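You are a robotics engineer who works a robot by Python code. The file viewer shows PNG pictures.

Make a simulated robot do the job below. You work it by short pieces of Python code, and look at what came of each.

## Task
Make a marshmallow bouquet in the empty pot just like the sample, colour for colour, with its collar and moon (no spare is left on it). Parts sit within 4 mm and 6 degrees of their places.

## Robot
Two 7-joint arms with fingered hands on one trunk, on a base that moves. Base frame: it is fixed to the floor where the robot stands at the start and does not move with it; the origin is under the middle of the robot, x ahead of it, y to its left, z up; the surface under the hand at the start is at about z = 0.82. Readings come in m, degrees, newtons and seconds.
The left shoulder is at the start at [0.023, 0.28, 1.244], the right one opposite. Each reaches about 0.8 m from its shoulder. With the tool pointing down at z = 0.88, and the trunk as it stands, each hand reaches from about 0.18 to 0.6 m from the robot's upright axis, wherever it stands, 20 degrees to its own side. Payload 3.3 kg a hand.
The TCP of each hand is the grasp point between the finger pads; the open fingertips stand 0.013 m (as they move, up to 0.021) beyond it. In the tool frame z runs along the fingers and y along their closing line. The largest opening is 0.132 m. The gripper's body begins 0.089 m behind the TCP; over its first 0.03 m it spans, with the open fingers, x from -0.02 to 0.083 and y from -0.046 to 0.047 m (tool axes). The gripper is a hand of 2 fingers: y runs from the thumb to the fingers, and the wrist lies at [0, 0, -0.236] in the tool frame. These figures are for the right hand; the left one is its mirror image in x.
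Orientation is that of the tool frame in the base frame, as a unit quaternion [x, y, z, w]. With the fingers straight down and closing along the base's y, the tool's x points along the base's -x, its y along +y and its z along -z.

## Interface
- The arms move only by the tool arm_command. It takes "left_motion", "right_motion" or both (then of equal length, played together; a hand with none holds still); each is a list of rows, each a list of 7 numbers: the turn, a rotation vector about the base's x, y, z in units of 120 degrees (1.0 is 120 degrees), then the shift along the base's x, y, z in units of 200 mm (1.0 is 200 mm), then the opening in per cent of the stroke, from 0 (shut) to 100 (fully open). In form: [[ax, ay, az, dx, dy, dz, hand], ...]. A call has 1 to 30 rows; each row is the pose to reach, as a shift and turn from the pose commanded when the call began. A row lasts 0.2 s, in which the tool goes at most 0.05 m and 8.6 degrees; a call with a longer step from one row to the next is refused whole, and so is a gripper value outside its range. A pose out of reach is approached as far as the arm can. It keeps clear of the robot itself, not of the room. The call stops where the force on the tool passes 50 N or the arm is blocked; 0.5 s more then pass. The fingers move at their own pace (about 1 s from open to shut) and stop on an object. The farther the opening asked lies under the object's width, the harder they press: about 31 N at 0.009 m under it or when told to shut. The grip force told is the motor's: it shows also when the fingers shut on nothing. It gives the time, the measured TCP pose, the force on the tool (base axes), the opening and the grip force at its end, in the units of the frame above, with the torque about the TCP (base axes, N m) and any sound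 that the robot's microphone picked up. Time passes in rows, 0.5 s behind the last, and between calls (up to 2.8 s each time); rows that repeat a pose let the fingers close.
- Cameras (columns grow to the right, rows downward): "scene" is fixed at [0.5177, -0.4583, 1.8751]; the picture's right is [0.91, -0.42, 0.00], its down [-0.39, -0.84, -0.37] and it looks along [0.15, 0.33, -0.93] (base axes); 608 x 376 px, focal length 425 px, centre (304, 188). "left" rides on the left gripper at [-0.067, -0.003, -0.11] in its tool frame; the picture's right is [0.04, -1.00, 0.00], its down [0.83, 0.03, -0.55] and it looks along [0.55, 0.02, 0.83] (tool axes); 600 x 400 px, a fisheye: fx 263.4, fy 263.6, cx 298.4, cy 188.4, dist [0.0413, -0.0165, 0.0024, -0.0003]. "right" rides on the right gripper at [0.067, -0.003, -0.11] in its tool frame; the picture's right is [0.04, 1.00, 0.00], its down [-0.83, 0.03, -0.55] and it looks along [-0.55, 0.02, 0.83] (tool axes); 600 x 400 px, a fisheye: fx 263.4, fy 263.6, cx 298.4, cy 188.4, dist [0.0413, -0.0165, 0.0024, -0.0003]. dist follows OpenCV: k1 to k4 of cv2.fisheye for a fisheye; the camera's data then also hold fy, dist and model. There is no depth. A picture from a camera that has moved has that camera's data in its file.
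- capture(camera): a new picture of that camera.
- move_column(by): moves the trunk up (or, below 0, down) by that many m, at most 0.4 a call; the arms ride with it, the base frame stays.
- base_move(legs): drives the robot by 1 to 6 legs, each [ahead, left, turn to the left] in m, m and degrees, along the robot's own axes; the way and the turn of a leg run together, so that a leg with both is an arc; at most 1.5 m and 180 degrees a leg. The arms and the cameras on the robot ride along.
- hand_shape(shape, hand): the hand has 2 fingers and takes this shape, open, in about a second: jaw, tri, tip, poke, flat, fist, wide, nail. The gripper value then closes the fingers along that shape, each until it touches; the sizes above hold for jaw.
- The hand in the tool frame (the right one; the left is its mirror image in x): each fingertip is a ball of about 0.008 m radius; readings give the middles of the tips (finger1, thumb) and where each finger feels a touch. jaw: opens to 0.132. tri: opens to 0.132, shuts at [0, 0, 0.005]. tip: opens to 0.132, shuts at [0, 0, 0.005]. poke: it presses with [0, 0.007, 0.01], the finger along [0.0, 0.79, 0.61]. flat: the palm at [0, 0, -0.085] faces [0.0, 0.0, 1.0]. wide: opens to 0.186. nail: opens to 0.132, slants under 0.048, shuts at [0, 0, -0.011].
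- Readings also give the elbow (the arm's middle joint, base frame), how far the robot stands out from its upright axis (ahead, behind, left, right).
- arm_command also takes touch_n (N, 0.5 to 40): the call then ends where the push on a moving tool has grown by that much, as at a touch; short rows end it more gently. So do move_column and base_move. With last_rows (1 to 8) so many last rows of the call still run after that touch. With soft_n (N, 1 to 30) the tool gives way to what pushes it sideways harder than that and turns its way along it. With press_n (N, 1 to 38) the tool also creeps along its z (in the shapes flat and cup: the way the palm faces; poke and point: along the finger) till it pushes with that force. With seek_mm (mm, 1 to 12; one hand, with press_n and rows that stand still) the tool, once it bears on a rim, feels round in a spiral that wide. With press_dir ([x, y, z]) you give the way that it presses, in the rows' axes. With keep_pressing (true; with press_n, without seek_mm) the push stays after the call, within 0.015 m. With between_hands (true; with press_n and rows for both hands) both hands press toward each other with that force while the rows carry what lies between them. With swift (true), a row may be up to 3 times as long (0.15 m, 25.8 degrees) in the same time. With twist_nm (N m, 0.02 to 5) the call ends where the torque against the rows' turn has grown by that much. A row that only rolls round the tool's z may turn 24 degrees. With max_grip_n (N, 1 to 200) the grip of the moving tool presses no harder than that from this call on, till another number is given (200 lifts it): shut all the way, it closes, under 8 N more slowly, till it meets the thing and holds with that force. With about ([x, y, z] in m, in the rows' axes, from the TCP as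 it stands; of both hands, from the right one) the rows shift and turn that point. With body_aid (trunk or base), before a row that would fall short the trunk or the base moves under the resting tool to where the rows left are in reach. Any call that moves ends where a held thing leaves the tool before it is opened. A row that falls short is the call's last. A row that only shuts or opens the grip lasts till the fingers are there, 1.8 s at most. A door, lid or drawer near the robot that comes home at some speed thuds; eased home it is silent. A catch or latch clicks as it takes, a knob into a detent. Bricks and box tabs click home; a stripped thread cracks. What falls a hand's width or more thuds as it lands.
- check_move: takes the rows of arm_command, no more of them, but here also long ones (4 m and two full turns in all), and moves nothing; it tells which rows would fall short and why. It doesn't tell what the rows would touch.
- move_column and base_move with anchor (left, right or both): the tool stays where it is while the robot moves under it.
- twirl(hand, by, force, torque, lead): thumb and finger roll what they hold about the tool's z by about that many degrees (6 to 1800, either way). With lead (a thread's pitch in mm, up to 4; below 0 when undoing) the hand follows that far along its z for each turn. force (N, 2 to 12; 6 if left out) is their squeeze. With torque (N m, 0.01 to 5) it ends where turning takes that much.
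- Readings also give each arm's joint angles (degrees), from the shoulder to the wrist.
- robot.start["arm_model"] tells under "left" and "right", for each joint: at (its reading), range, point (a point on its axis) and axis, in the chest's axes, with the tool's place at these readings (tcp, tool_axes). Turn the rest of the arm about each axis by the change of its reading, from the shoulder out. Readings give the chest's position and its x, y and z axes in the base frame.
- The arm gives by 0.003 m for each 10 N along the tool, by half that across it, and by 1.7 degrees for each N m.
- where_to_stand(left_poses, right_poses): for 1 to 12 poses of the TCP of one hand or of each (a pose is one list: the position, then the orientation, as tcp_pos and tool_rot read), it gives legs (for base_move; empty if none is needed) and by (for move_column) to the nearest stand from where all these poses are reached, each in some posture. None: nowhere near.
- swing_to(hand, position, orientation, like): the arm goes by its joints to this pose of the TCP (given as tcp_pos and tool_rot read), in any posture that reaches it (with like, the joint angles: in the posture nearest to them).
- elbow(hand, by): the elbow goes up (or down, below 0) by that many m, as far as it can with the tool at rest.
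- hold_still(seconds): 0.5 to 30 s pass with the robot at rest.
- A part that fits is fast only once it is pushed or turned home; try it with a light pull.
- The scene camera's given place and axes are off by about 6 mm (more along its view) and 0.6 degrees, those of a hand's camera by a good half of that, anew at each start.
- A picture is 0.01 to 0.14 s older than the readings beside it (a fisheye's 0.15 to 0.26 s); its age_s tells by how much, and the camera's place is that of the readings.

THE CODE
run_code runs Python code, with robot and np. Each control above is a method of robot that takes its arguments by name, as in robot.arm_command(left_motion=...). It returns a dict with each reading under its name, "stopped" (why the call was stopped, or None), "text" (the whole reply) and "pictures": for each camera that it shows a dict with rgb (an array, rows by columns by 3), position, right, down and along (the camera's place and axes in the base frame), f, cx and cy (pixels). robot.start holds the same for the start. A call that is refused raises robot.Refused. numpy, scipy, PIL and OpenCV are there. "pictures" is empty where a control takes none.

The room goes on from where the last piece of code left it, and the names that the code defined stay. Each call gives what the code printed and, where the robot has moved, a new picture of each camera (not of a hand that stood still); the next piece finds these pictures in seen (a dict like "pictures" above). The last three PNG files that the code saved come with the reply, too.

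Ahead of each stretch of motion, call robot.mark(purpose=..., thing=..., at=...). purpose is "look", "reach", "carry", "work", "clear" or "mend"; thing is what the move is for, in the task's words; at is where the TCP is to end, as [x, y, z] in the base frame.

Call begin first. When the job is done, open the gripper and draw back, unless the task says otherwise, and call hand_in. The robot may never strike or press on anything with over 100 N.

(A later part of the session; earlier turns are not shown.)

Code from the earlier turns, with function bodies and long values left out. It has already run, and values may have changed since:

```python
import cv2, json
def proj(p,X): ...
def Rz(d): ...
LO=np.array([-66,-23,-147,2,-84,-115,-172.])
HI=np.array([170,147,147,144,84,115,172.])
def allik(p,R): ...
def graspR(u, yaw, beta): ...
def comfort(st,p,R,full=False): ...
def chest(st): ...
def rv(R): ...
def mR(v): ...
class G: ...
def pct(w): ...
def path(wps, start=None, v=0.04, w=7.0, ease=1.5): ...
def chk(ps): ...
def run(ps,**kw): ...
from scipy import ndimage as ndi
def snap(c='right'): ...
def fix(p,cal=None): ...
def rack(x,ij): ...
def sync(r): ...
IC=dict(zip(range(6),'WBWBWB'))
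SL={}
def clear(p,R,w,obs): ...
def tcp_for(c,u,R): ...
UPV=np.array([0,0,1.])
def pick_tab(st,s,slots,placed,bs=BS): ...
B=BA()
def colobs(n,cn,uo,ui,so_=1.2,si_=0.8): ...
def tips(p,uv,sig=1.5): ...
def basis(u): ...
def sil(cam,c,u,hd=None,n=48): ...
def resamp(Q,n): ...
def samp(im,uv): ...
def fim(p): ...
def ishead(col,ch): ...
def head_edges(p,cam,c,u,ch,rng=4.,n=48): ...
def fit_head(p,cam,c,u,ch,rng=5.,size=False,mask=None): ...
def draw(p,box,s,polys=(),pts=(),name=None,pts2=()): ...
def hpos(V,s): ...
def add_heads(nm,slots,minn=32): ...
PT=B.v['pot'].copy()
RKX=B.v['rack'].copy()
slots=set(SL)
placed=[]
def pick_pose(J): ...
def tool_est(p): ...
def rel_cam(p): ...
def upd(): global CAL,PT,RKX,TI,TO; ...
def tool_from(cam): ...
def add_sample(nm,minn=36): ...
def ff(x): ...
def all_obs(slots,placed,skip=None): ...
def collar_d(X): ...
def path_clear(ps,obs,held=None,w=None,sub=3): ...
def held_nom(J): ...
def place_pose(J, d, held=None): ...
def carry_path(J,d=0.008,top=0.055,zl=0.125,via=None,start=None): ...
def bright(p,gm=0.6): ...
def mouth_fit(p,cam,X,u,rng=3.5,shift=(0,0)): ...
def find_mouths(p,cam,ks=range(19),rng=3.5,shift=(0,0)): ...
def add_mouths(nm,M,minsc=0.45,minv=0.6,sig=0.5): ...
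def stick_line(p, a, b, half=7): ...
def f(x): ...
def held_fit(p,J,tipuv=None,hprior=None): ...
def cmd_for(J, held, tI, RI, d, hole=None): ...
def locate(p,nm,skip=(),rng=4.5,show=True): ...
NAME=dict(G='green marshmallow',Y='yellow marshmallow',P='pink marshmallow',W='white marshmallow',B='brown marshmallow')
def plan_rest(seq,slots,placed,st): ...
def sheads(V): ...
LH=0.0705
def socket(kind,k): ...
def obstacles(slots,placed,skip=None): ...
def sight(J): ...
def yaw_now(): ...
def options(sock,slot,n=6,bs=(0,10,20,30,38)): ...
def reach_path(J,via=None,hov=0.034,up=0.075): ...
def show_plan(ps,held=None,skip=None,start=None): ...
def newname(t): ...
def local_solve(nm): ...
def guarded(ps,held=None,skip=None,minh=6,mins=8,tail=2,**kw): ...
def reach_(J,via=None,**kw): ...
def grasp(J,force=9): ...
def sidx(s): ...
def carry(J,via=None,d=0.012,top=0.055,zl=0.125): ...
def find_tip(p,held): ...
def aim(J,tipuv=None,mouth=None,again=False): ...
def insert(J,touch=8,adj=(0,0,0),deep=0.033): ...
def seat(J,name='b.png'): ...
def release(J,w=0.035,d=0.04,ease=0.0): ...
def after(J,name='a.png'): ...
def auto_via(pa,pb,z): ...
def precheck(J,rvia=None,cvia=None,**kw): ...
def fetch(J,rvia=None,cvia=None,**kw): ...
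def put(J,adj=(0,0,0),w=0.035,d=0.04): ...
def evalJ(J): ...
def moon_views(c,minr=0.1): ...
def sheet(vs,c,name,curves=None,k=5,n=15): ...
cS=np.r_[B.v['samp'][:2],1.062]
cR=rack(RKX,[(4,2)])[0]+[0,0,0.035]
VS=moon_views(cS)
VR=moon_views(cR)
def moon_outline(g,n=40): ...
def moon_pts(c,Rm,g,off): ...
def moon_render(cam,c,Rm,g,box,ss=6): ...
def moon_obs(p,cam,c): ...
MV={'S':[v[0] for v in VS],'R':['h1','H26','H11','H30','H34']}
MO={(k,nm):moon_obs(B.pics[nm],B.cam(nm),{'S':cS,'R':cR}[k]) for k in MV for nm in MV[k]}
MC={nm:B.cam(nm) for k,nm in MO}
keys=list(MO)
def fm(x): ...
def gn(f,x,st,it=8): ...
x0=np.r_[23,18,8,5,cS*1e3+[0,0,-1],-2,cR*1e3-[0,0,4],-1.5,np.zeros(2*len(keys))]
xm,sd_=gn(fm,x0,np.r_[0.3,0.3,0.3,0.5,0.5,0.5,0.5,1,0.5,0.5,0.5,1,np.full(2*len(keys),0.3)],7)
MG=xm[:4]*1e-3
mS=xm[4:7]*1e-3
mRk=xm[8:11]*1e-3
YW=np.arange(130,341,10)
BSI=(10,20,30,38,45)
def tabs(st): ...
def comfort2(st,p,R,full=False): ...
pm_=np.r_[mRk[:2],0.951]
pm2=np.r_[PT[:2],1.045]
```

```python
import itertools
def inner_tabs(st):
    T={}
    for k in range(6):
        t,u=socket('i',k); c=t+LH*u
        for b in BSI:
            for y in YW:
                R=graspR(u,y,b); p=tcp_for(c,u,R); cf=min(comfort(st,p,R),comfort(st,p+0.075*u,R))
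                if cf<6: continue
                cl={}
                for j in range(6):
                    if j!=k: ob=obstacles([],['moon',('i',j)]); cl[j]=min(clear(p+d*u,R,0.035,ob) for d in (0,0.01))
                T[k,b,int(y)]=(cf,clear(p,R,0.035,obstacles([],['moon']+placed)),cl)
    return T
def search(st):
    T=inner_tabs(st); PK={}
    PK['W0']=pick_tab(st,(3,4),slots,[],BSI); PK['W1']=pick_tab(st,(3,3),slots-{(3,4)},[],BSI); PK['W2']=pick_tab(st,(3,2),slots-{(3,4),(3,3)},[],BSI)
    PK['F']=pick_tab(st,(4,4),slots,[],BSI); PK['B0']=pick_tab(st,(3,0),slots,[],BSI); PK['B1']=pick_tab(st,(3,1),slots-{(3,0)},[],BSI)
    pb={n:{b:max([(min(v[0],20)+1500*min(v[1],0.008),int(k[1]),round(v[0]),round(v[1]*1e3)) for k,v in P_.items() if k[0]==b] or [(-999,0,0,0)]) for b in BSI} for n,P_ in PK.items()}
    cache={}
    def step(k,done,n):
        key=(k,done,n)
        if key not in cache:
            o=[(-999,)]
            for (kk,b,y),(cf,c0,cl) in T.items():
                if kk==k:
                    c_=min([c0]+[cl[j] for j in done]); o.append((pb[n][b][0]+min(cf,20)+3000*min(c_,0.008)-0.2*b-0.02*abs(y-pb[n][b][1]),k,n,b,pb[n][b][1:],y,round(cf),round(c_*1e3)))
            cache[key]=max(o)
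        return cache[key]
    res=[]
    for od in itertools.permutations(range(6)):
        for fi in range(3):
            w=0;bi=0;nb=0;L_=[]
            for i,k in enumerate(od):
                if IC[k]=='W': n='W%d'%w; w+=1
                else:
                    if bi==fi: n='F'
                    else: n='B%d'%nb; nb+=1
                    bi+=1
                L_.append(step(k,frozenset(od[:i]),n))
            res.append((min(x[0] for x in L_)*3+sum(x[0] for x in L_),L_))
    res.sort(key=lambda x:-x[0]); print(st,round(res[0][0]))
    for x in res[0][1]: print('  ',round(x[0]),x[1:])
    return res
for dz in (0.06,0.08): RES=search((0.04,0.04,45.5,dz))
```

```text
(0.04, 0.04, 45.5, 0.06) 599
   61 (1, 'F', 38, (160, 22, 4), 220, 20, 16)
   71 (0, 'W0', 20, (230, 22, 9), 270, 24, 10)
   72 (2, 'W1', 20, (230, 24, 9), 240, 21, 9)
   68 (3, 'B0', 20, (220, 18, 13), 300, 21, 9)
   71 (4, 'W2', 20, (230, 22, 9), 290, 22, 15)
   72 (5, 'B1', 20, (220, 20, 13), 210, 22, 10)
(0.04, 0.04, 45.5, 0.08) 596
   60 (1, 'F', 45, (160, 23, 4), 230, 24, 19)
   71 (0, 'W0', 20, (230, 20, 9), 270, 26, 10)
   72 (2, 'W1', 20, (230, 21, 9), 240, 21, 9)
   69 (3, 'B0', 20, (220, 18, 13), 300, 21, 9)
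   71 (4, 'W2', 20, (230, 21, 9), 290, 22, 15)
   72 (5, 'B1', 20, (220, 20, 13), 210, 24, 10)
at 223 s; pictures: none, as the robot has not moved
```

```python
DZ=0.092; ST=(0.04,0.04,45.5,0.06)
J=dict(slot=(4,4),sock=('i',1),b=38,y1=155,y2=215); evalJ(J)
c,R,pg=pick_pose(J); g=pct(0.039); ph_=pg+[0,0,0.034+DZ]
ps=path([(np.array([0.63,0.055,1.045]),mR(0.15*rv(R@G.R.T))@G.R,g,0.05),(np.array([0.75,-0.03,1.06]),mR(0.7*rv(R@G.R.T))@G.R,g,0.06),(ph_,R,g)],v=0.044,w=7.5)
robot.mark(purpose='reach',thing='brown marshmallow',at=pg.tolist())
print(path_clear(((ph_,R,g),[(pg+[0,0,z],R,g) for z in (0.09,0.06,0.034,0.015,0)]),all_obs(slots,placed,(4,4)))[0])
r=guarded(ps)
r=robot.move_column(by=-DZ); sync(r); print(r['chest position'],G.p-pg)
p=snap(); cam=fix(p); draw(p,(100,0,500,280),2.8,[sil(cam,hpos(B.v,s),UPV) for s in slots if 0<proj(cam,hpos(B.v,s))[0][1]<400],[],'a.png');
```

```text
38 155 215 pick clr 5.9 place clr 14.5 sight 16.4 [(16, [50, 32, -17, 38, 0, -67, -26]), (30, [57, 39, -13, 52, -32, -85, -7]), (19, [124, 14, -128, 107, -64, -6, 96]), (19, [112, 15, -128, 108, -64, -18, 98])]
[53 32 17  6  6]
16 rows; hand [22, 31, 49, 63, 76, 89, 99, 99, 93, 88, 84, 80, 76, 76, 77, 79] 
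t 227.4 stop: None | p [ 0.8795 -0.0334  1.0564] err mm [ 3.1 -1.6 -1.5] rot [-0.   0.4  0.2] | F [0.1, 0.4, 0.6] open 0.0389 grip 0.1 q [77.4, 30.2, -79.7, 8.7, -50.4, -31.6, 37.5] {}
t 229.1 stop: None | p [ 0.8778 -0.0326  0.9647] err mm [0. 0. 0.] rot [0. 0. 0.] | F [0.3, -0.1, 0.2] open 0.0389 grip 0.0 q [69.4, 38.3, -56.0, 26.7, -46.9, -51.1, 28.4] {}
[0.0458, 0.043, 1.3101] [ 0.0014 -0.0008  0.0328]
at 229 s; pictures: scene, right, left, a.png
```

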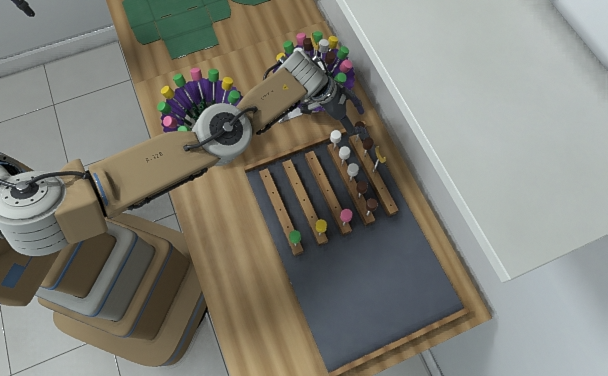

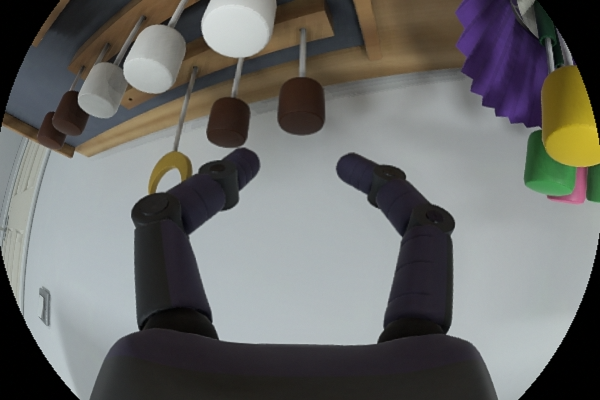

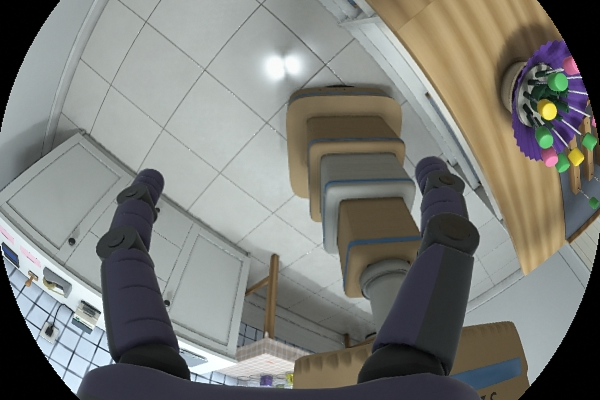

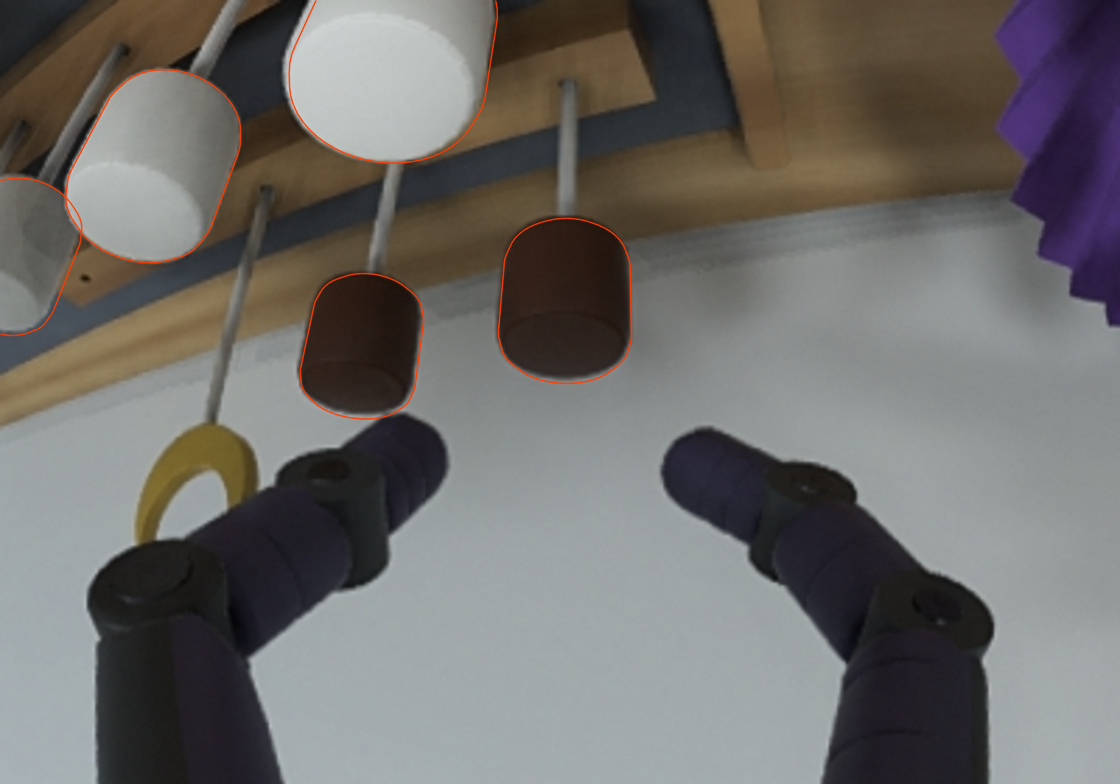

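```python
import inspect
c,R,pg=pick_pose(J); st=(pg,R,0)
print(pg, place_pose(J,0.012)[0])
for kw in [dict(via=[0.72,0.02,1.13],top=0.075),dict(via=None,top=0.085)]:
    b=carry_path(J,d=0.012,start=st,**kw); show_plan(b,held_nom(J),J['slot'],st)
    pe,Re=place_pose(J,-0.028)
    ps=[st]+b[1::2]+[b[-1],(pe,Re,0),(place_pose(J,0.02)[0],Re,0)]
    print(len(b),chk(ps))
```

```text
[ 0.8764 -0.0318  0.9319] [0.542  0.2191 1.0431]
20 rows; hand [10, 11, 14, 24, 42, 66, 81, 90, 99, 99, 99, 99, 99, 99, 99, 99, 80, 63, 49, 44] stick [21, 21, 22, 31, 34, 35, 32, 41, 65, 76, 83, 68, 39, 24, 24, 44, 35, 28, 14, 8]
20 every row is in reach
20 rows; hand [10, 11, 14, 24, 42, 63, 64, 62, 64, 70, 77, 91, 98, 97, 99, 98, 79, 63, 49, 44] stick [21, 21, 22, 31, 34, 37, 28, 33, 25, 26, 34, 42, 16, 10, 27, 41, 35, 28, 14, 8]
20 every row is in reach
at 229 s; pictures: scene
```

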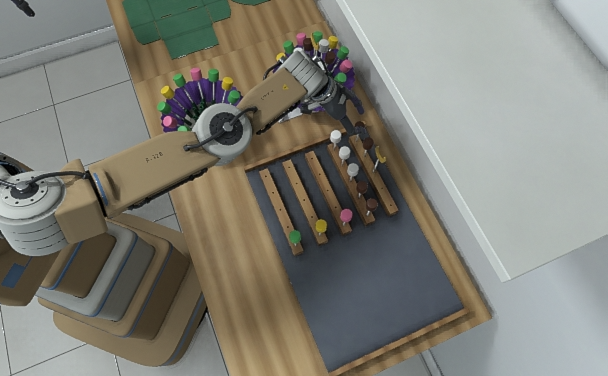

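```python
def carry(J,via=None,d=0.012,top=0.055,zl=0.125):
    ps=carry_path(J,d=d,top=top,via=via,zl=zl); robot.mark(purpose='carry',thing=NAME[SL[J['slot']]],at=place_pose(J,-0.026)[0].tolist())
    return guarded(ps,held_nom(J),J['slot'],mins=6)
grasp(J); carry(J,via=[0.72,0.02,1.135],top=0.075); aim(J)
```

```text
heads 1 target n 23 resid px [0.3  0.78] tool-cmd [ 0.1 -0.1  2.1]
Traceback (most recent call last):
  File "code92", line 4, in <module>
    grasp(J); carry(J,via=[0.72,0.02,1.135],top=0.075); aim(J)
    ~~~~~^^^
  File "code57", line 20, in grasp
    if f is None or f['n']<24 or np.linalg.norm(t-G.p)>0.007 or np.abs(proj(B.cam(nm),c)[0]-f['uv']).max()>1.5: raise RuntimeError('look first')
                                                                                                                ^^^^^^^^^^^^^^^^^^^^^^^^^^^^^^^^
RuntimeError: look first
at 229 s; pictures: none, as the robot has not moved
```

```python
p=snap(); nm=[k for k in B.pics][-1] if hasattr(B,'pics') else None
print(nm, [a for a in dir(B) if not a.startswith('_')])
cam=B.cam(nm); c,R,pg=pick_pose(J); m=proj(cam,c)[0]; print(m)
draw(bright(p),(int(m[0])-90,max(0,int(m[1])-70),int(m[0])+90,int(m[1])+90),5,[sil(cam,c,UPV)],[],'a.png')
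```

```text
H58 ['add', 'cam', 'ob', 'obs', 'pic', 'pics', 'pr', 'rms', 'sd', 'see', 'show', 'solve', 'v']
[301.3552 106.9256]
at 229 s; pictures: a.png
```

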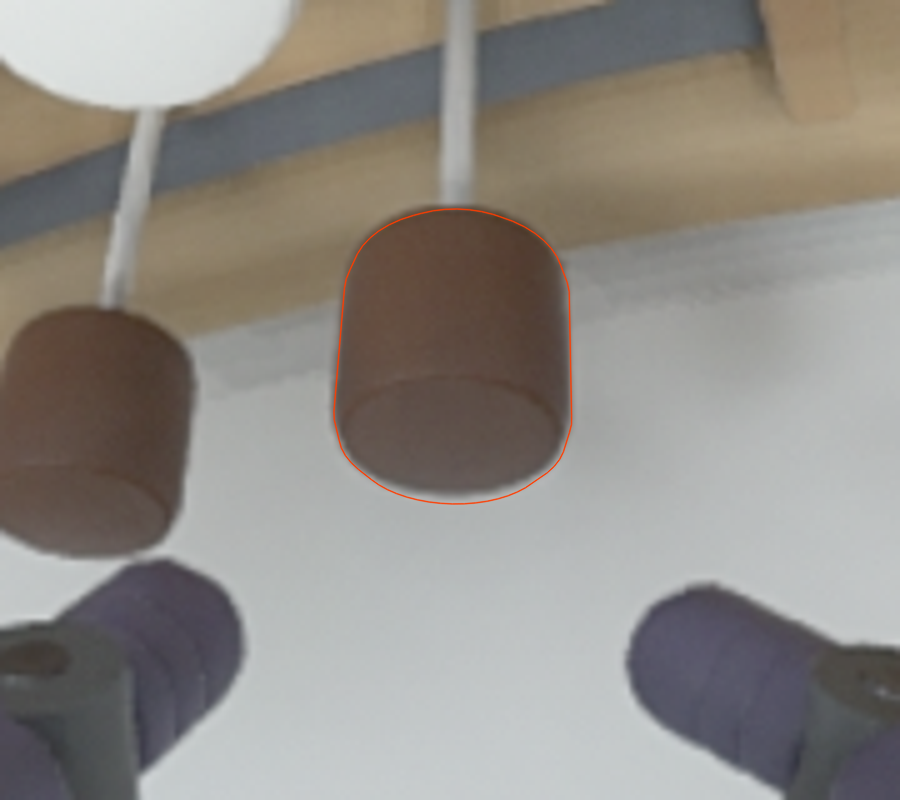

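```python
def grasp(J,force=9,nmin=18):
    p=snap(); nm=newname('H'); B.pic(nm,p); n=add_heads(nm,slots); 
    f=fit_head(p,B.cam(nm),hpos(B.v,J['slot']),UPV,SL[J['slot']]); upd()
    t,Rt=tool_from(B.cam(nm)); c,R,pg=pick_pose(J); pg=pg+0.001*R[:,2]
    print('heads',n,'target n',f and f['n'],'resid px',f and (proj(B.cam(nm),c)[0]-f['uv']).round(2),'tool-cmd',((t-G.p)*1e3).round(1))
    if f is None or f['n']<nmin or np.linalg.norm(t-G.p)>0.007 or np.abs(proj(B.cam(nm),c)[0]-f['uv']).max()>1.5:
        cam=B.cam(nm); m=proj(cam,c)[0]; draw(bright(p),(int(m[0])-90,max(0,int(m[1])-70),int(m[0])+90,int(m[1])+90),5,[sil(cam,c,UPV)],[],'a.png')
        raise RuntimeError('look first')
    tg=G.p+pg-t
    ps=path([(np.r_[tg[:2],G.p[2]-0.012],G.R,G.g,0.008),(tg,G.R,G.g)],v=0.013)+[(tg,G.R,0)]
    r=run(ps,max_grip_n=force); print('touch',r.get('right_touch'))
    if not (0.019<r['right_opening']<0.027): raise RuntimeError('grip?')
    J['pg']=snap(); return r
grasp(J); carry(J,via=[0.72,0.02,1.135],top=0.075); aim(J)
```

```text
heads 0 target n 25 resid px [0.37 0.84] tool-cmd [ 0.  -0.1  2.1]
t 232.1 stop: None | p [ 0.8778 -0.0321  0.9285] err mm [ 0.8 -0.2 -0.5] rot [ 0.1 -0.   0. ] | F [0.3, 1.1, 0.5] open 0.0211 grip 8.7 q [66.9, 33.4, -55.2, 16.8, -36.3, -46.5, 20.2] {}
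touch [[-0.0003, 0.0134, 0.0048], [0.0007, -0.0125, 0.005]]
21 rows; hand [10, 10, 12, 22, 36, 59, 76, 86, 98, 99, 99, 99, 99, 99, 99, 99, 98, 77, 62, 48, 44] stick [20, 20, 21, 27, 33, 34, 30, 35, 55, 74, 81, 87, 58, 35, 25, 29, 46, 34, 27, 13, 8]
t 238.1 stop: None | p [0.5398 0.2202 1.0456] err mm [-2.2  1.1  2.5] rot [-0.   0.3 -0.4] | F [-0.4, 0.2, -1.2] open 0.0207 grip 8.9 q [114.6, 15.7, -123.7, 107.0, -68.8, -13.6, 96.8] {}
mouths [12, 13, 18] shift [0.25 1.  ]
held: head [-0.6  0.5  3.6] turn [0.6 0. ] n 14 41
tip [302.59  43.49] 7.74
held: head [-0.6  0.5  3.6] turn [ 0.5 -0.7] n 14 41
tool-cmd [-2.2  0.9  2.6] tip along 16.6 across(tool) [ 0.1  2.2 -0.1] mouth resid [ 0.11 -0.18]
at 238 s; pictures: scene, right, a.png
```

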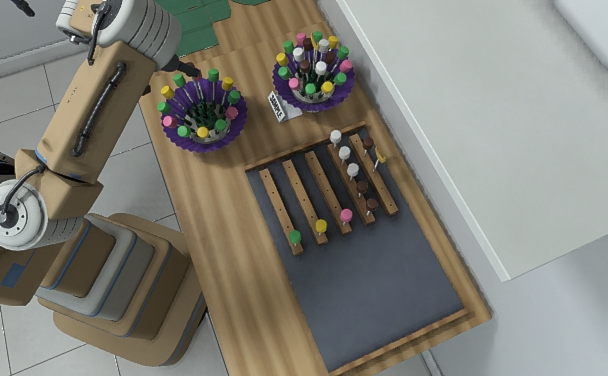

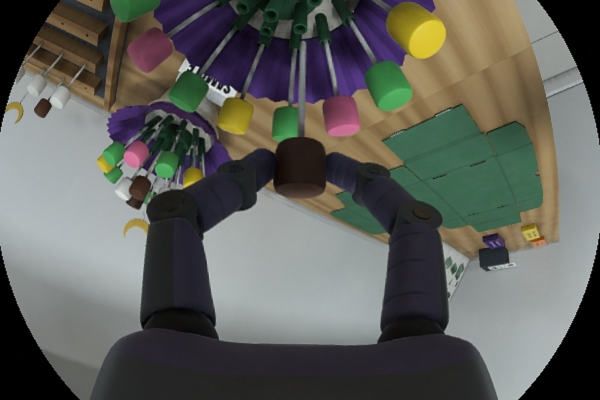

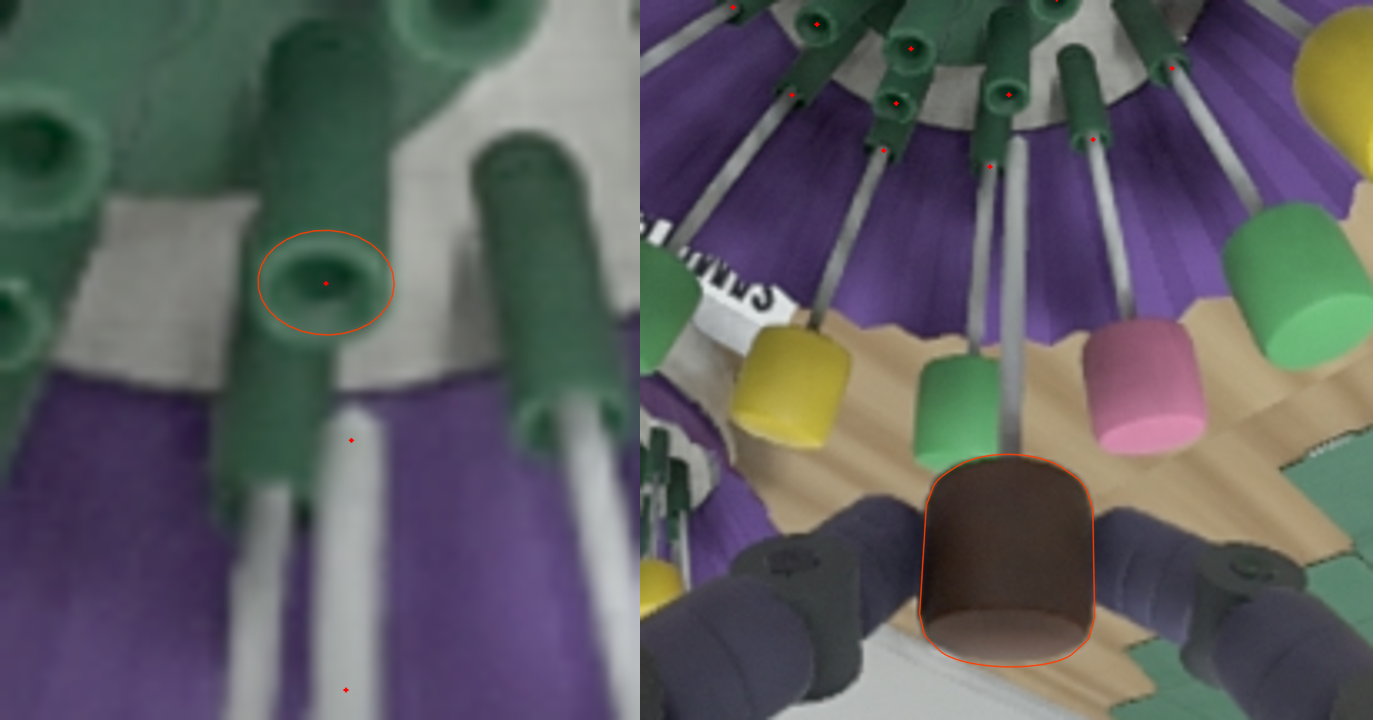

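```python
ok=put(J,adj=(0,-0.0002,0))
if ok:
    J=options(('i',0),(3,4),6,bs=(10,20,30,38)); evalJ(J)
```

```text
t 241.0 stop: stopped in row 10 (right hand): the force on the tool changed by as much as was asked; the commanded pose now lies on the row's line, as far along as the tool got | p [0.5399 0.21   1.0025] err mm [0. 0. 0.] rot [0. 0. 0.] | F [-0.1, 0.0, 1.2] open 0.0209 grip 9.2 q [108.8, 16.9, -125.8, 107.3, -66.2, -20.0, 96.8] {}
depth 27.6 F along 1.2 [[0.0006, 0.0138, 0.0049], [0.0002, -0.0122, 0.0055]]
mouths [14, 16, 17, 18] shift [-1.125  0.5  ]
head over mouth 71.1 across [ 0.5 -1.7  0.3] slip [-0.3 -0.1 -0.1]
t 243.1 stop: None | p [0.5434 0.2174 1.0436] err mm [1.6 0.  1.8] rot [-0.1 -0.  -0.1] | F [0.1, 0.6, 0.1] open 0.0346 grip 0.2 q [113.6, 17.4, -122.6, 106.8, -69.2, -14.2, 95.4] {}
rests: outward 4.4 tangent -2.5 13
('i', 0) (3, 4) [102.2, 20.0, 230.0, 270.0, 22.0, 26.0, 9.5, 10.2, 21.0]
('i', 0) (3, 4) [101.6, 20.0, 230.0, 280.0, 22.0, 26.0, 9.5, 8.3, 21.2]
('i', 0) (3, 4) [100.7, 20.0, 230.0, 260.0, 22.0, 26.0, 9.5, 6.9, 20.9]
('i', 0) (3, 4) [100.6, 30.0, 240.0, 270.0, 27.0, 32.0, 12.0, 10.4, 20.2]
('i', 0) (3, 4) [100.0, 30.0, 240.0, 280.0, 27.0, 31.0, 12.0, 8.3, 20.4]
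('i', 0) (3, 4) [99.8, 20.0, 230.0, 290.0, 22.0, 24.0, 9.5, 7.4, 21.6]
20 230 270 pick clr 9.4 place clr 9.6 sight 21.0 [(22, [89, 55, -123, 44, -42, 25, 0]), (21, [109, 56, -123, 47, -63, 24, -8]), (24, [115, 38, -121, 78, -60, 33, 3]), (28, [104, 41, -117, 82, -56, 23, 3])]
at 243 s; pictures: scene, right, b.png, a.png
```

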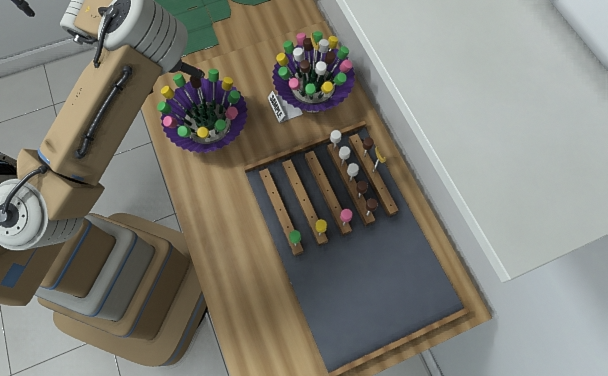

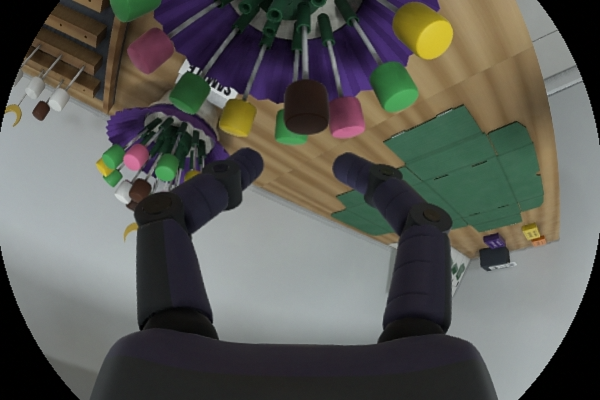

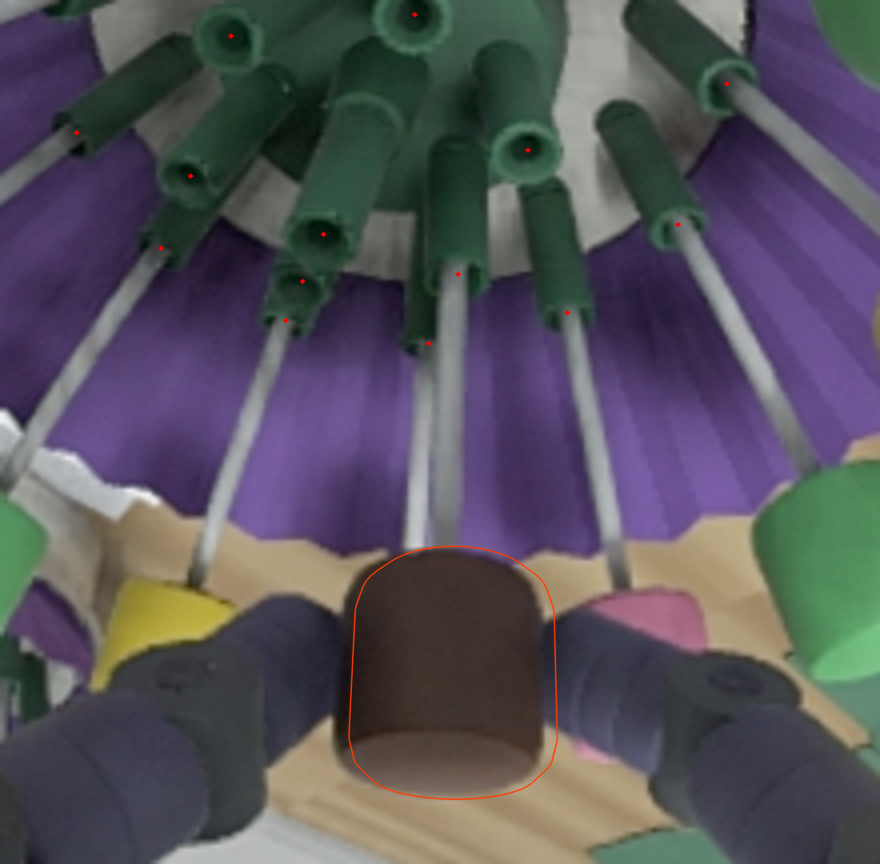

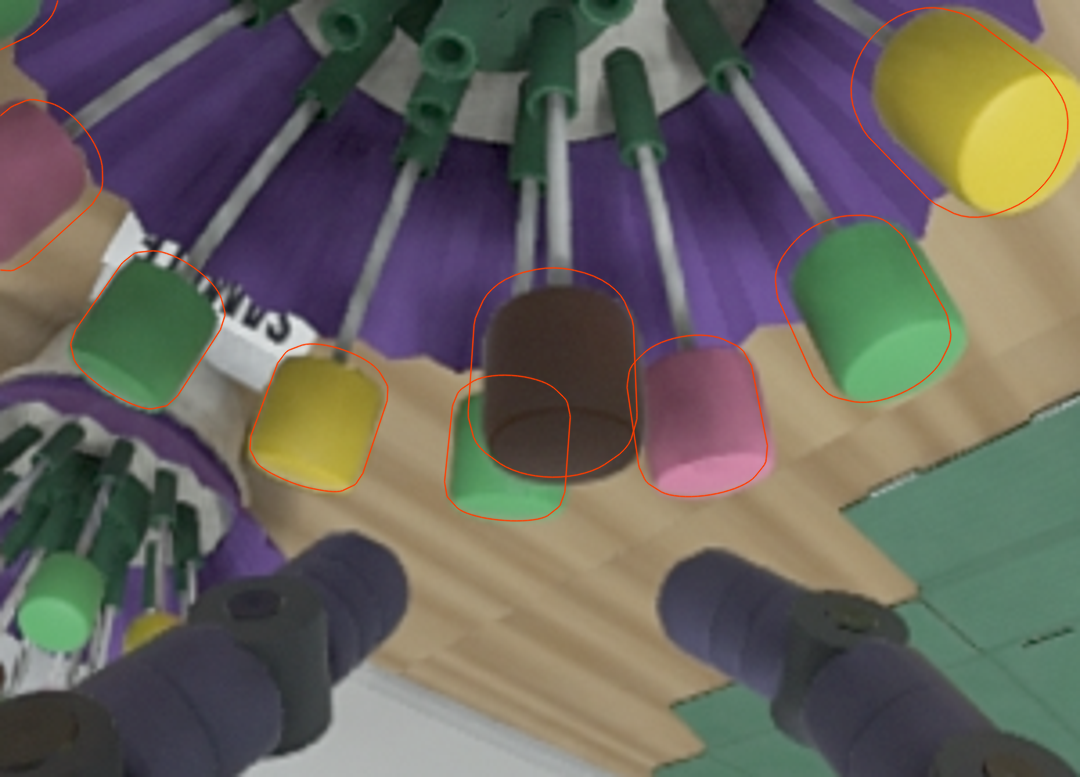

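```python
print(J)
for rv_,cv,top in [([(0.5,[0.68,0.03,1.07])],[0.68,0.03,1.12],0.075),(None,[0.68,0.04,1.11],0.07)]:
    print(precheck(J,rv_,cv,top=top))
```

```text
{'slot': (3, 4), 'sock': ('i', 0), 'b': 20, 'y1': 230, 'y2': 270}
12 rows; hand [17, 16, 33, 52, 60, 80, 88, 71, 62, 40, 23, 18] 
18 rows; hand [10, 13, 20, 31, 52, 76, 91, 99, 99, 99, 99, 99, 99, 84, 61, 45, 31, 27] stick [20, 20, 21, 29, 34, 36, 51, 80, 85, 85, 51, 27, 21, 24, 24, 24, 13, 8]
20 every row is in reach
True
12 rows; hand [14, 9, 21, 26, 32, 51, 49, 47, 49, 38, 22, 18] 
17 rows; hand [10, 13, 21, 32, 57, 78, 92, 99, 99, 99, 99, 99, 89, 64, 46, 32, 27] stick [20, 20, 22, 31, 34, 37, 58, 76, 82, 65, 31, 16, 16, 26, 24, 14, 8]
19 every row is in reach
True
at 243 s; pictures: scene
```

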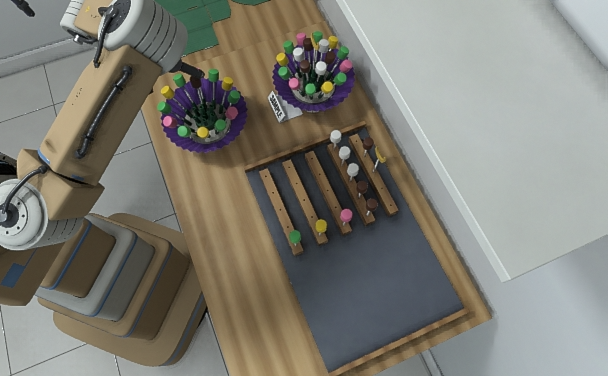

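```python
fetch(J,rvia=[(0.5,[0.67,0.05,1.09])],cvia=[0.68,0.03,1.12],top=0.075)
```

```text
13 rows; hand [18, 19, 32, 63, 71, 86, 98, 78, 64, 58, 37, 22, 18] 
18 rows; hand [10, 13, 20, 31, 52, 76, 91, 99, 99, 99, 99, 99, 99, 84, 61, 45, 31, 27] stick [20, 20, 21, 29, 34, 36, 51, 80, 85, 85, 51, 27, 21, 24, 24, 24, 13, 8]
20 every row is in reach
13 rows; hand [18, 19, 32, 63, 71, 86, 98, 78, 64, 58, 37, 22, 18] 
t 246.8 stop: None | p [ 0.8132 -0.0324  0.9668] err mm [ 1.3 -0.1  0.2] rot [-0.2 -0.2 -0.1] | F [0.0, -0.6, 0.4] open 0.038 grip 0.1 q [95.6, 56.2, -123.6, 47.8, -47.6, 23.1, -1.6] {}
heads 2 target n 27 resid px [-1.08  0.06] tool-cmd [ 1.5 -1.   0.5]
t 249.4 stop: None | p [ 0.8113 -0.0322  0.9305] err mm [ 0.6 -1.2 -0.7] rot [-0.2 -0.2 -0.1] | F [0.4, 0.9, -0.2] open 0.0222 grip 9.3 q [88.5, 54.8, -122.0, 45.1, -42.4, 23.3, -0.4] {}
touch [[-0.0002, 0.0131, 0.0049], [-0.0001, -0.013, 0.0041]]
18 rows; hand [9, 13, 20, 30, 51, 75, 90, 99, 99, 99, 99, 99, 99, 84, 61, 45, 31, 27] stick [21, 21, 22, 29, 35, 37, 51, 79, 85, 84, 51, 27, 22, 24, 24, 24, 13, 8]
t 254.0 stop: None | p [0.5783 0.1846 1.0415] err mm [ 0.4 -1.2 -1.9] rot [-0.1 -0.2  0.3] | F [0.0, 0.1, 0.0] open 0.0214 grip 9.1 q [104.2, 40.7, -110.4, 79.0, -63.8, 23.7, -0.2] {}
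mouths [12, 14, 15, 16, 17, 18] shift [-1.125  0.375]
held: head [-0.2 -0.1  3.7] turn [ 0.8 -0. ] n 19 29
tip [299.23  74.09] 5.43
held: head [-0.2 -0.1  3.7] turn [0.8 0.2] n 19 29
tool-cmd [ 0.1 -1.5  0.3] tip along 13.8 across(tool) [ 1.2 -1.3 -0.4] mouth resid [0.42 0.27]
at 254 s; pictures: scene, right, a.png
```

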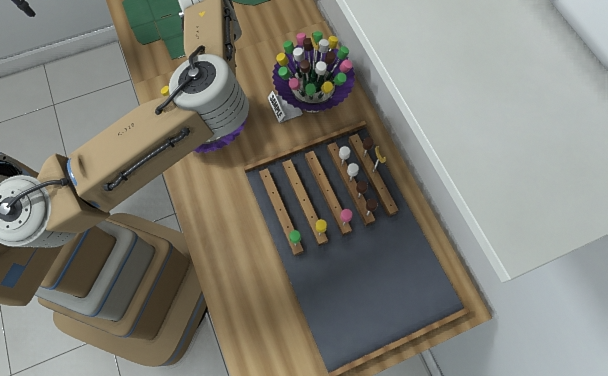

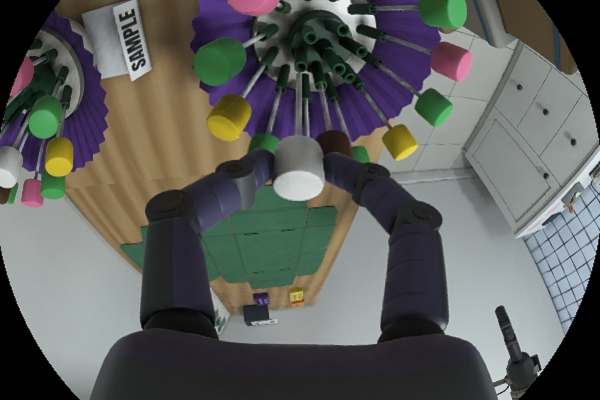

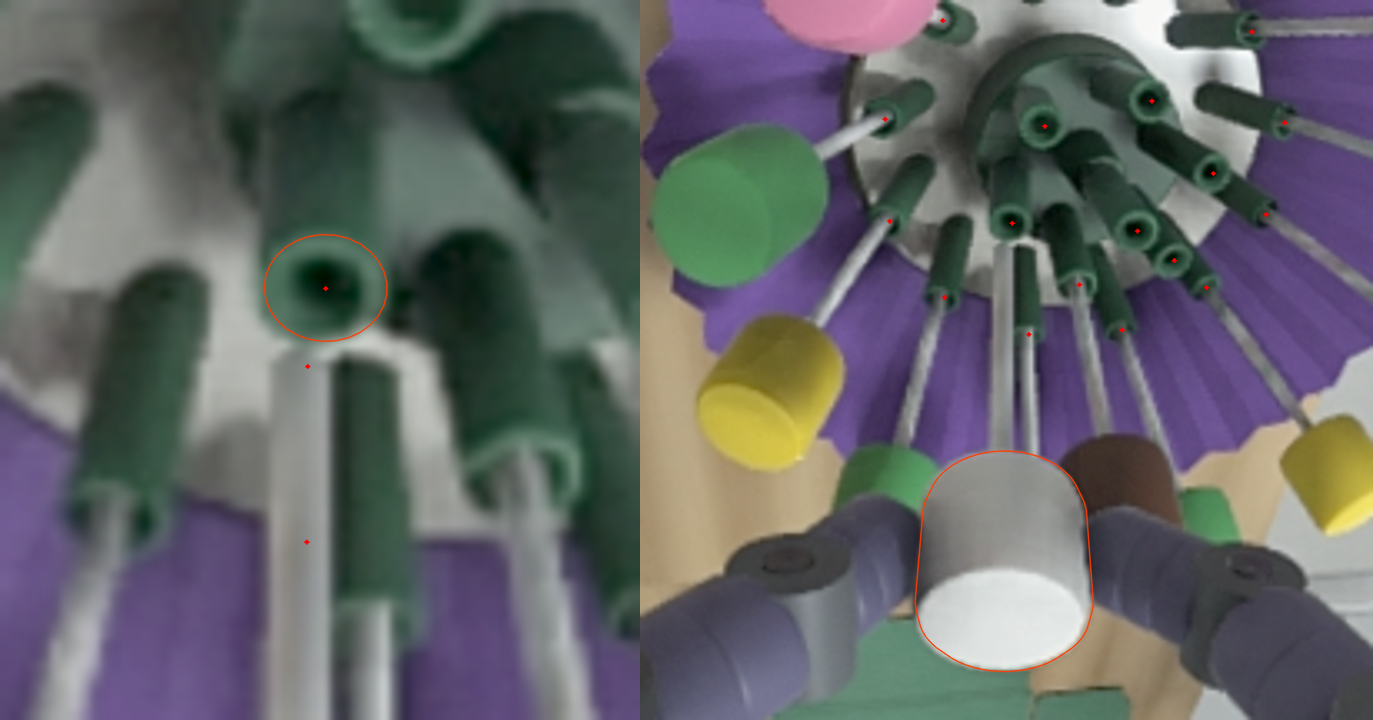

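```python
ok=put(J,adj=(0,0.0001,0))
if ok:
    J=options(('i',2),(3,3),6,bs=(10,20,30,38)); evalJ(J)
```

```text
t 256.9 stop: stopped in row 10 (right hand): the force on the tool changed by as much as was asked; the commanded pose now lies on the row's line, as far along as the tool got | p [0.5714 0.1841 1.0045] err mm [0. 0. 0.] rot [0. 0. 0.] | F [0.2, 1.1, 0.5] open 0.0219 grip 8.8 q [98.7, 41.3, -110.1, 79.4, -59.8, 21.0, -0.5] {}
depth 23.8 F along 0.6 [[-0.0005, 0.0125, 0.0049], [0.0001, -0.0124, 0.004]]
mouths [14, 15, 16, 17, 18] shift [-0.75  2.  ]
head over mouth 72.3 across [ 0.7 -0.1 -0.1] slip [-0.2  0.2 -0.1]
t 258.9 stop: None | p [0.5772 0.1865 1.0436] err mm [-1.5  0.3 -0.2] rot [ 0.2 -0.  -0. ] | F [0.2, -0.4, -0.5] open 0.0352 grip 0.0 q [103.5, 40.5, -109.4, 77.6, -64.5, 24.5, -1.1] {}
rests: outward 4.9 tangent 0.8 15
('i', 2) (3, 3) [102.5, 20.0, 230.0, 240.0, 24.0, 21.0, 9.5, 9.8, 21.0]
('i', 2) (3, 3) [102.0, 20.0, 230.0, 250.0, 24.0, 22.0, 9.5, 7.6, 20.8]
('i', 2) (3, 3) [101.7, 30.0, 240.0, 240.0, 22.0, 22.0, 11.9, 10.0, 20.1]
('i', 2) (3, 3) [101.6, 20.0, 230.0, 230.0, 24.0, 20.0, 9.5, 8.1, 21.2]
('i', 2) (3, 3) [100.8, 30.0, 240.0, 250.0, 22.0, 22.0, 11.9, 7.6, 20.0]
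('i', 2) (3, 3) [98.3, 20.0, 230.0, 220.0, 24.0, 18.0, 9.5, 7.4, 21.5]
20 230 240 pick clr 9.5 place clr 8.8 sight 21.0 [(24, [90, 61, -123, 46, -42, 26, -5]), (20, [113, 62, -125, 48, -64, 24, -14]), (22, [127, 16, -125, 111, -62, 4, 74]), (21, [114, 19, -126, 110, -62, -8, 71])]
at 259 s; pictures: scene, right, b.png, a.png
```

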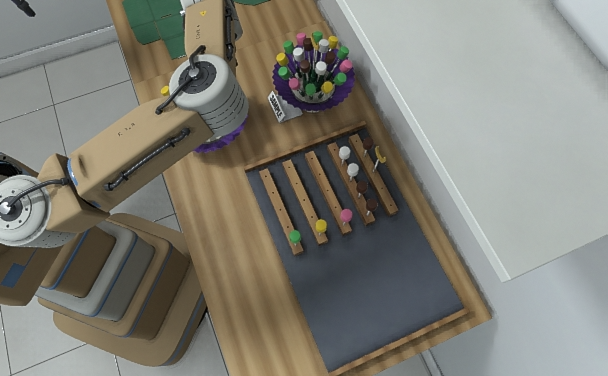

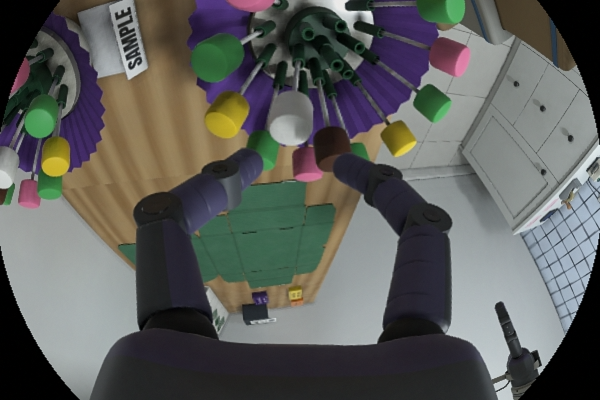

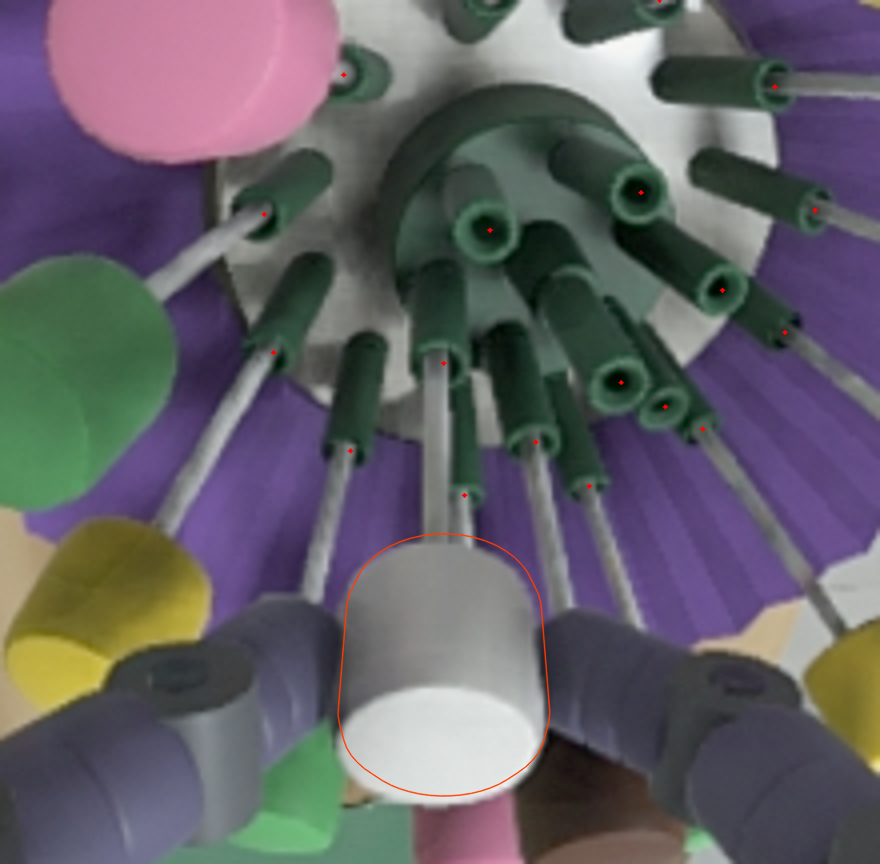

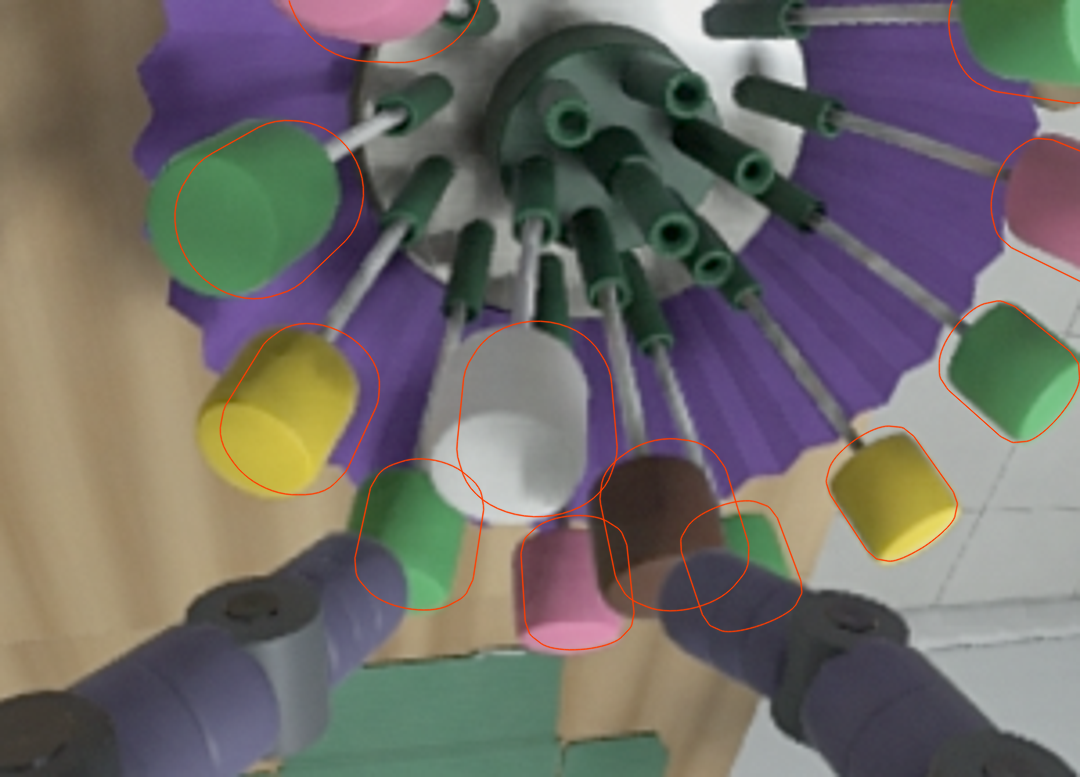

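```python
print(J, socket(*J['sock']), place_pose(J,0.075)[0])
for rv_,cv,top in [([(0.5,[0.68,0.04,1.08])],[0.64,0.08,1.145],0.085),([(0.5,[0.68,0.04,1.08])],[0.6,0.13,1.15],0.09)]:
    print(precheck(J,rv_,cv,top=top))
```

```text
{'slot': (3, 3), 'sock': ('i', 2), 'b': 20, 'y1': 230, 'y2': 240} (array([0.5134, 0.1919, 0.9312]), array([-0.1368,  0.1331,  0.9816])) [0.4885 0.2148 1.1051]
12 rows; hand [22, 27, 48, 70, 89, 93, 94, 79, 59, 39, 23, 18] 
21 rows; hand [10, 13, 21, 32, 45, 69, 99, 99, 99, 99, 99, 99, 99, 99, 98, 95, 81, 62, 46, 32, 27] stick [20, 20, 21, 30, 33, 36, 55, 91, 90, 89, 93, 68, 50, 40, 25, 26, 24, 23, 24, 14, 8]
21 every row is in reach
True
12 rows; hand [22, 27, 48, 70, 89, 93, 94, 79, 59, 39, 23, 18] 
21 rows; hand [10, 13, 21, 33, 47, 71, 99, 99, 99, 99, 99, 99, 99, 99, 99, 99, 81, 63, 46, 32, 27] stick [20, 20, 22, 31, 33, 37, 59, 93, 84, 84, 81, 61, 50, 37, 25, 25, 24, 24, 24, 14, 8]
21 every row is in reach
True
at 259 s; pictures: scene
```

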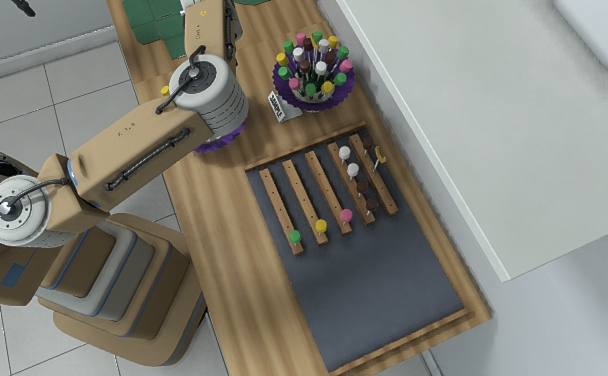

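```python
fetch(J,rvia=[(0.5,[0.68,0.04,1.08])],cvia=[0.64,0.08,1.145],top=0.085)
```

```text
12 rows; hand [22, 27, 48, 70, 89, 93, 94, 79, 59, 39, 23, 18] 
21 rows; hand [10, 13, 21, 32, 45, 69, 99, 99, 99, 99, 99, 99, 99, 99, 98, 95, 81, 62, 46, 32, 27] stick [20, 20, 21, 30, 33, 36, 55, 91, 90, 89, 93, 68, 50, 40, 25, 26, 24, 23, 24, 14, 8]
21 every row is in reach
12 rows; hand [22, 27, 48, 70, 89, 93, 94, 79, 59, 39, 23, 18] 
t 262.1 stop: None | p [ 0.8117 -0.0811  0.9649] err mm [ 0.7  1.1 -1.7] rot [ 0.1 -0.  -0.1] | F [-0.3, 0.4, -0.7] open 0.0385 grip 0.3 q [92.8, 63.0, -116.4, 47.3, -51.7, 22.1, -10.8] {}
heads 2 target n 39 resid px [ 0.17 -0.06] tool-cmd [-0.2  0.1  0.3]
t 265.3 stop: None | p [ 0.8133 -0.0811  0.9298] err mm [ 1.5  1.1 -1.5] rot [ 0.1 -0.  -0.1] | F [0.9, -0.8, -0.4] open 0.0233 grip 9.0 q [85.0, 60.5, -115.1, 43.2, -45.5, 24.1, -9.3] {}
touch [[0.0005, 0.0119, 0.0041], [0.0006, -0.0131, 0.0043]]
21 rows; hand [10, 13, 20, 31, 44, 68, 99, 99, 99, 99, 99, 99, 99, 99, 98, 95, 81, 62, 46, 32, 27] stick [20, 20, 21, 29, 33, 36, 55, 90, 90, 89, 92, 68, 50, 40, 25, 26, 24, 23, 24, 14, 8]
t 270.6 stop: None | p [0.4966 0.2067 1.0433] err mm [-0.5  0.3  0.1] rot [ 0.  -0.1 -0.3] | F [-1.2, 0.4, -0.6] open 0.0234 grip 9.2 q [114.6, 19.3, -119.3, 110.4, -67.9, -5.4, 72.1] {}
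mouths [14, 15, 16, 17, 18] shift [-0.25  2.25]
held: head [-0.3 -1.   2.7] turn [ 0.6 -0.1] n 14 30
tip [298.43  73.16] 3.3
held: head [-0.3 -1.   2.7] turn [0.6 0.9] n 14 30
tool-cmd [-0.8  0.6 -0.2] tip along 14.6 across(tool) [ 0.9 -0.6 -0.3] mouth resid [0.06 0.35]
at 271 s; pictures: scene, right, a.png
```

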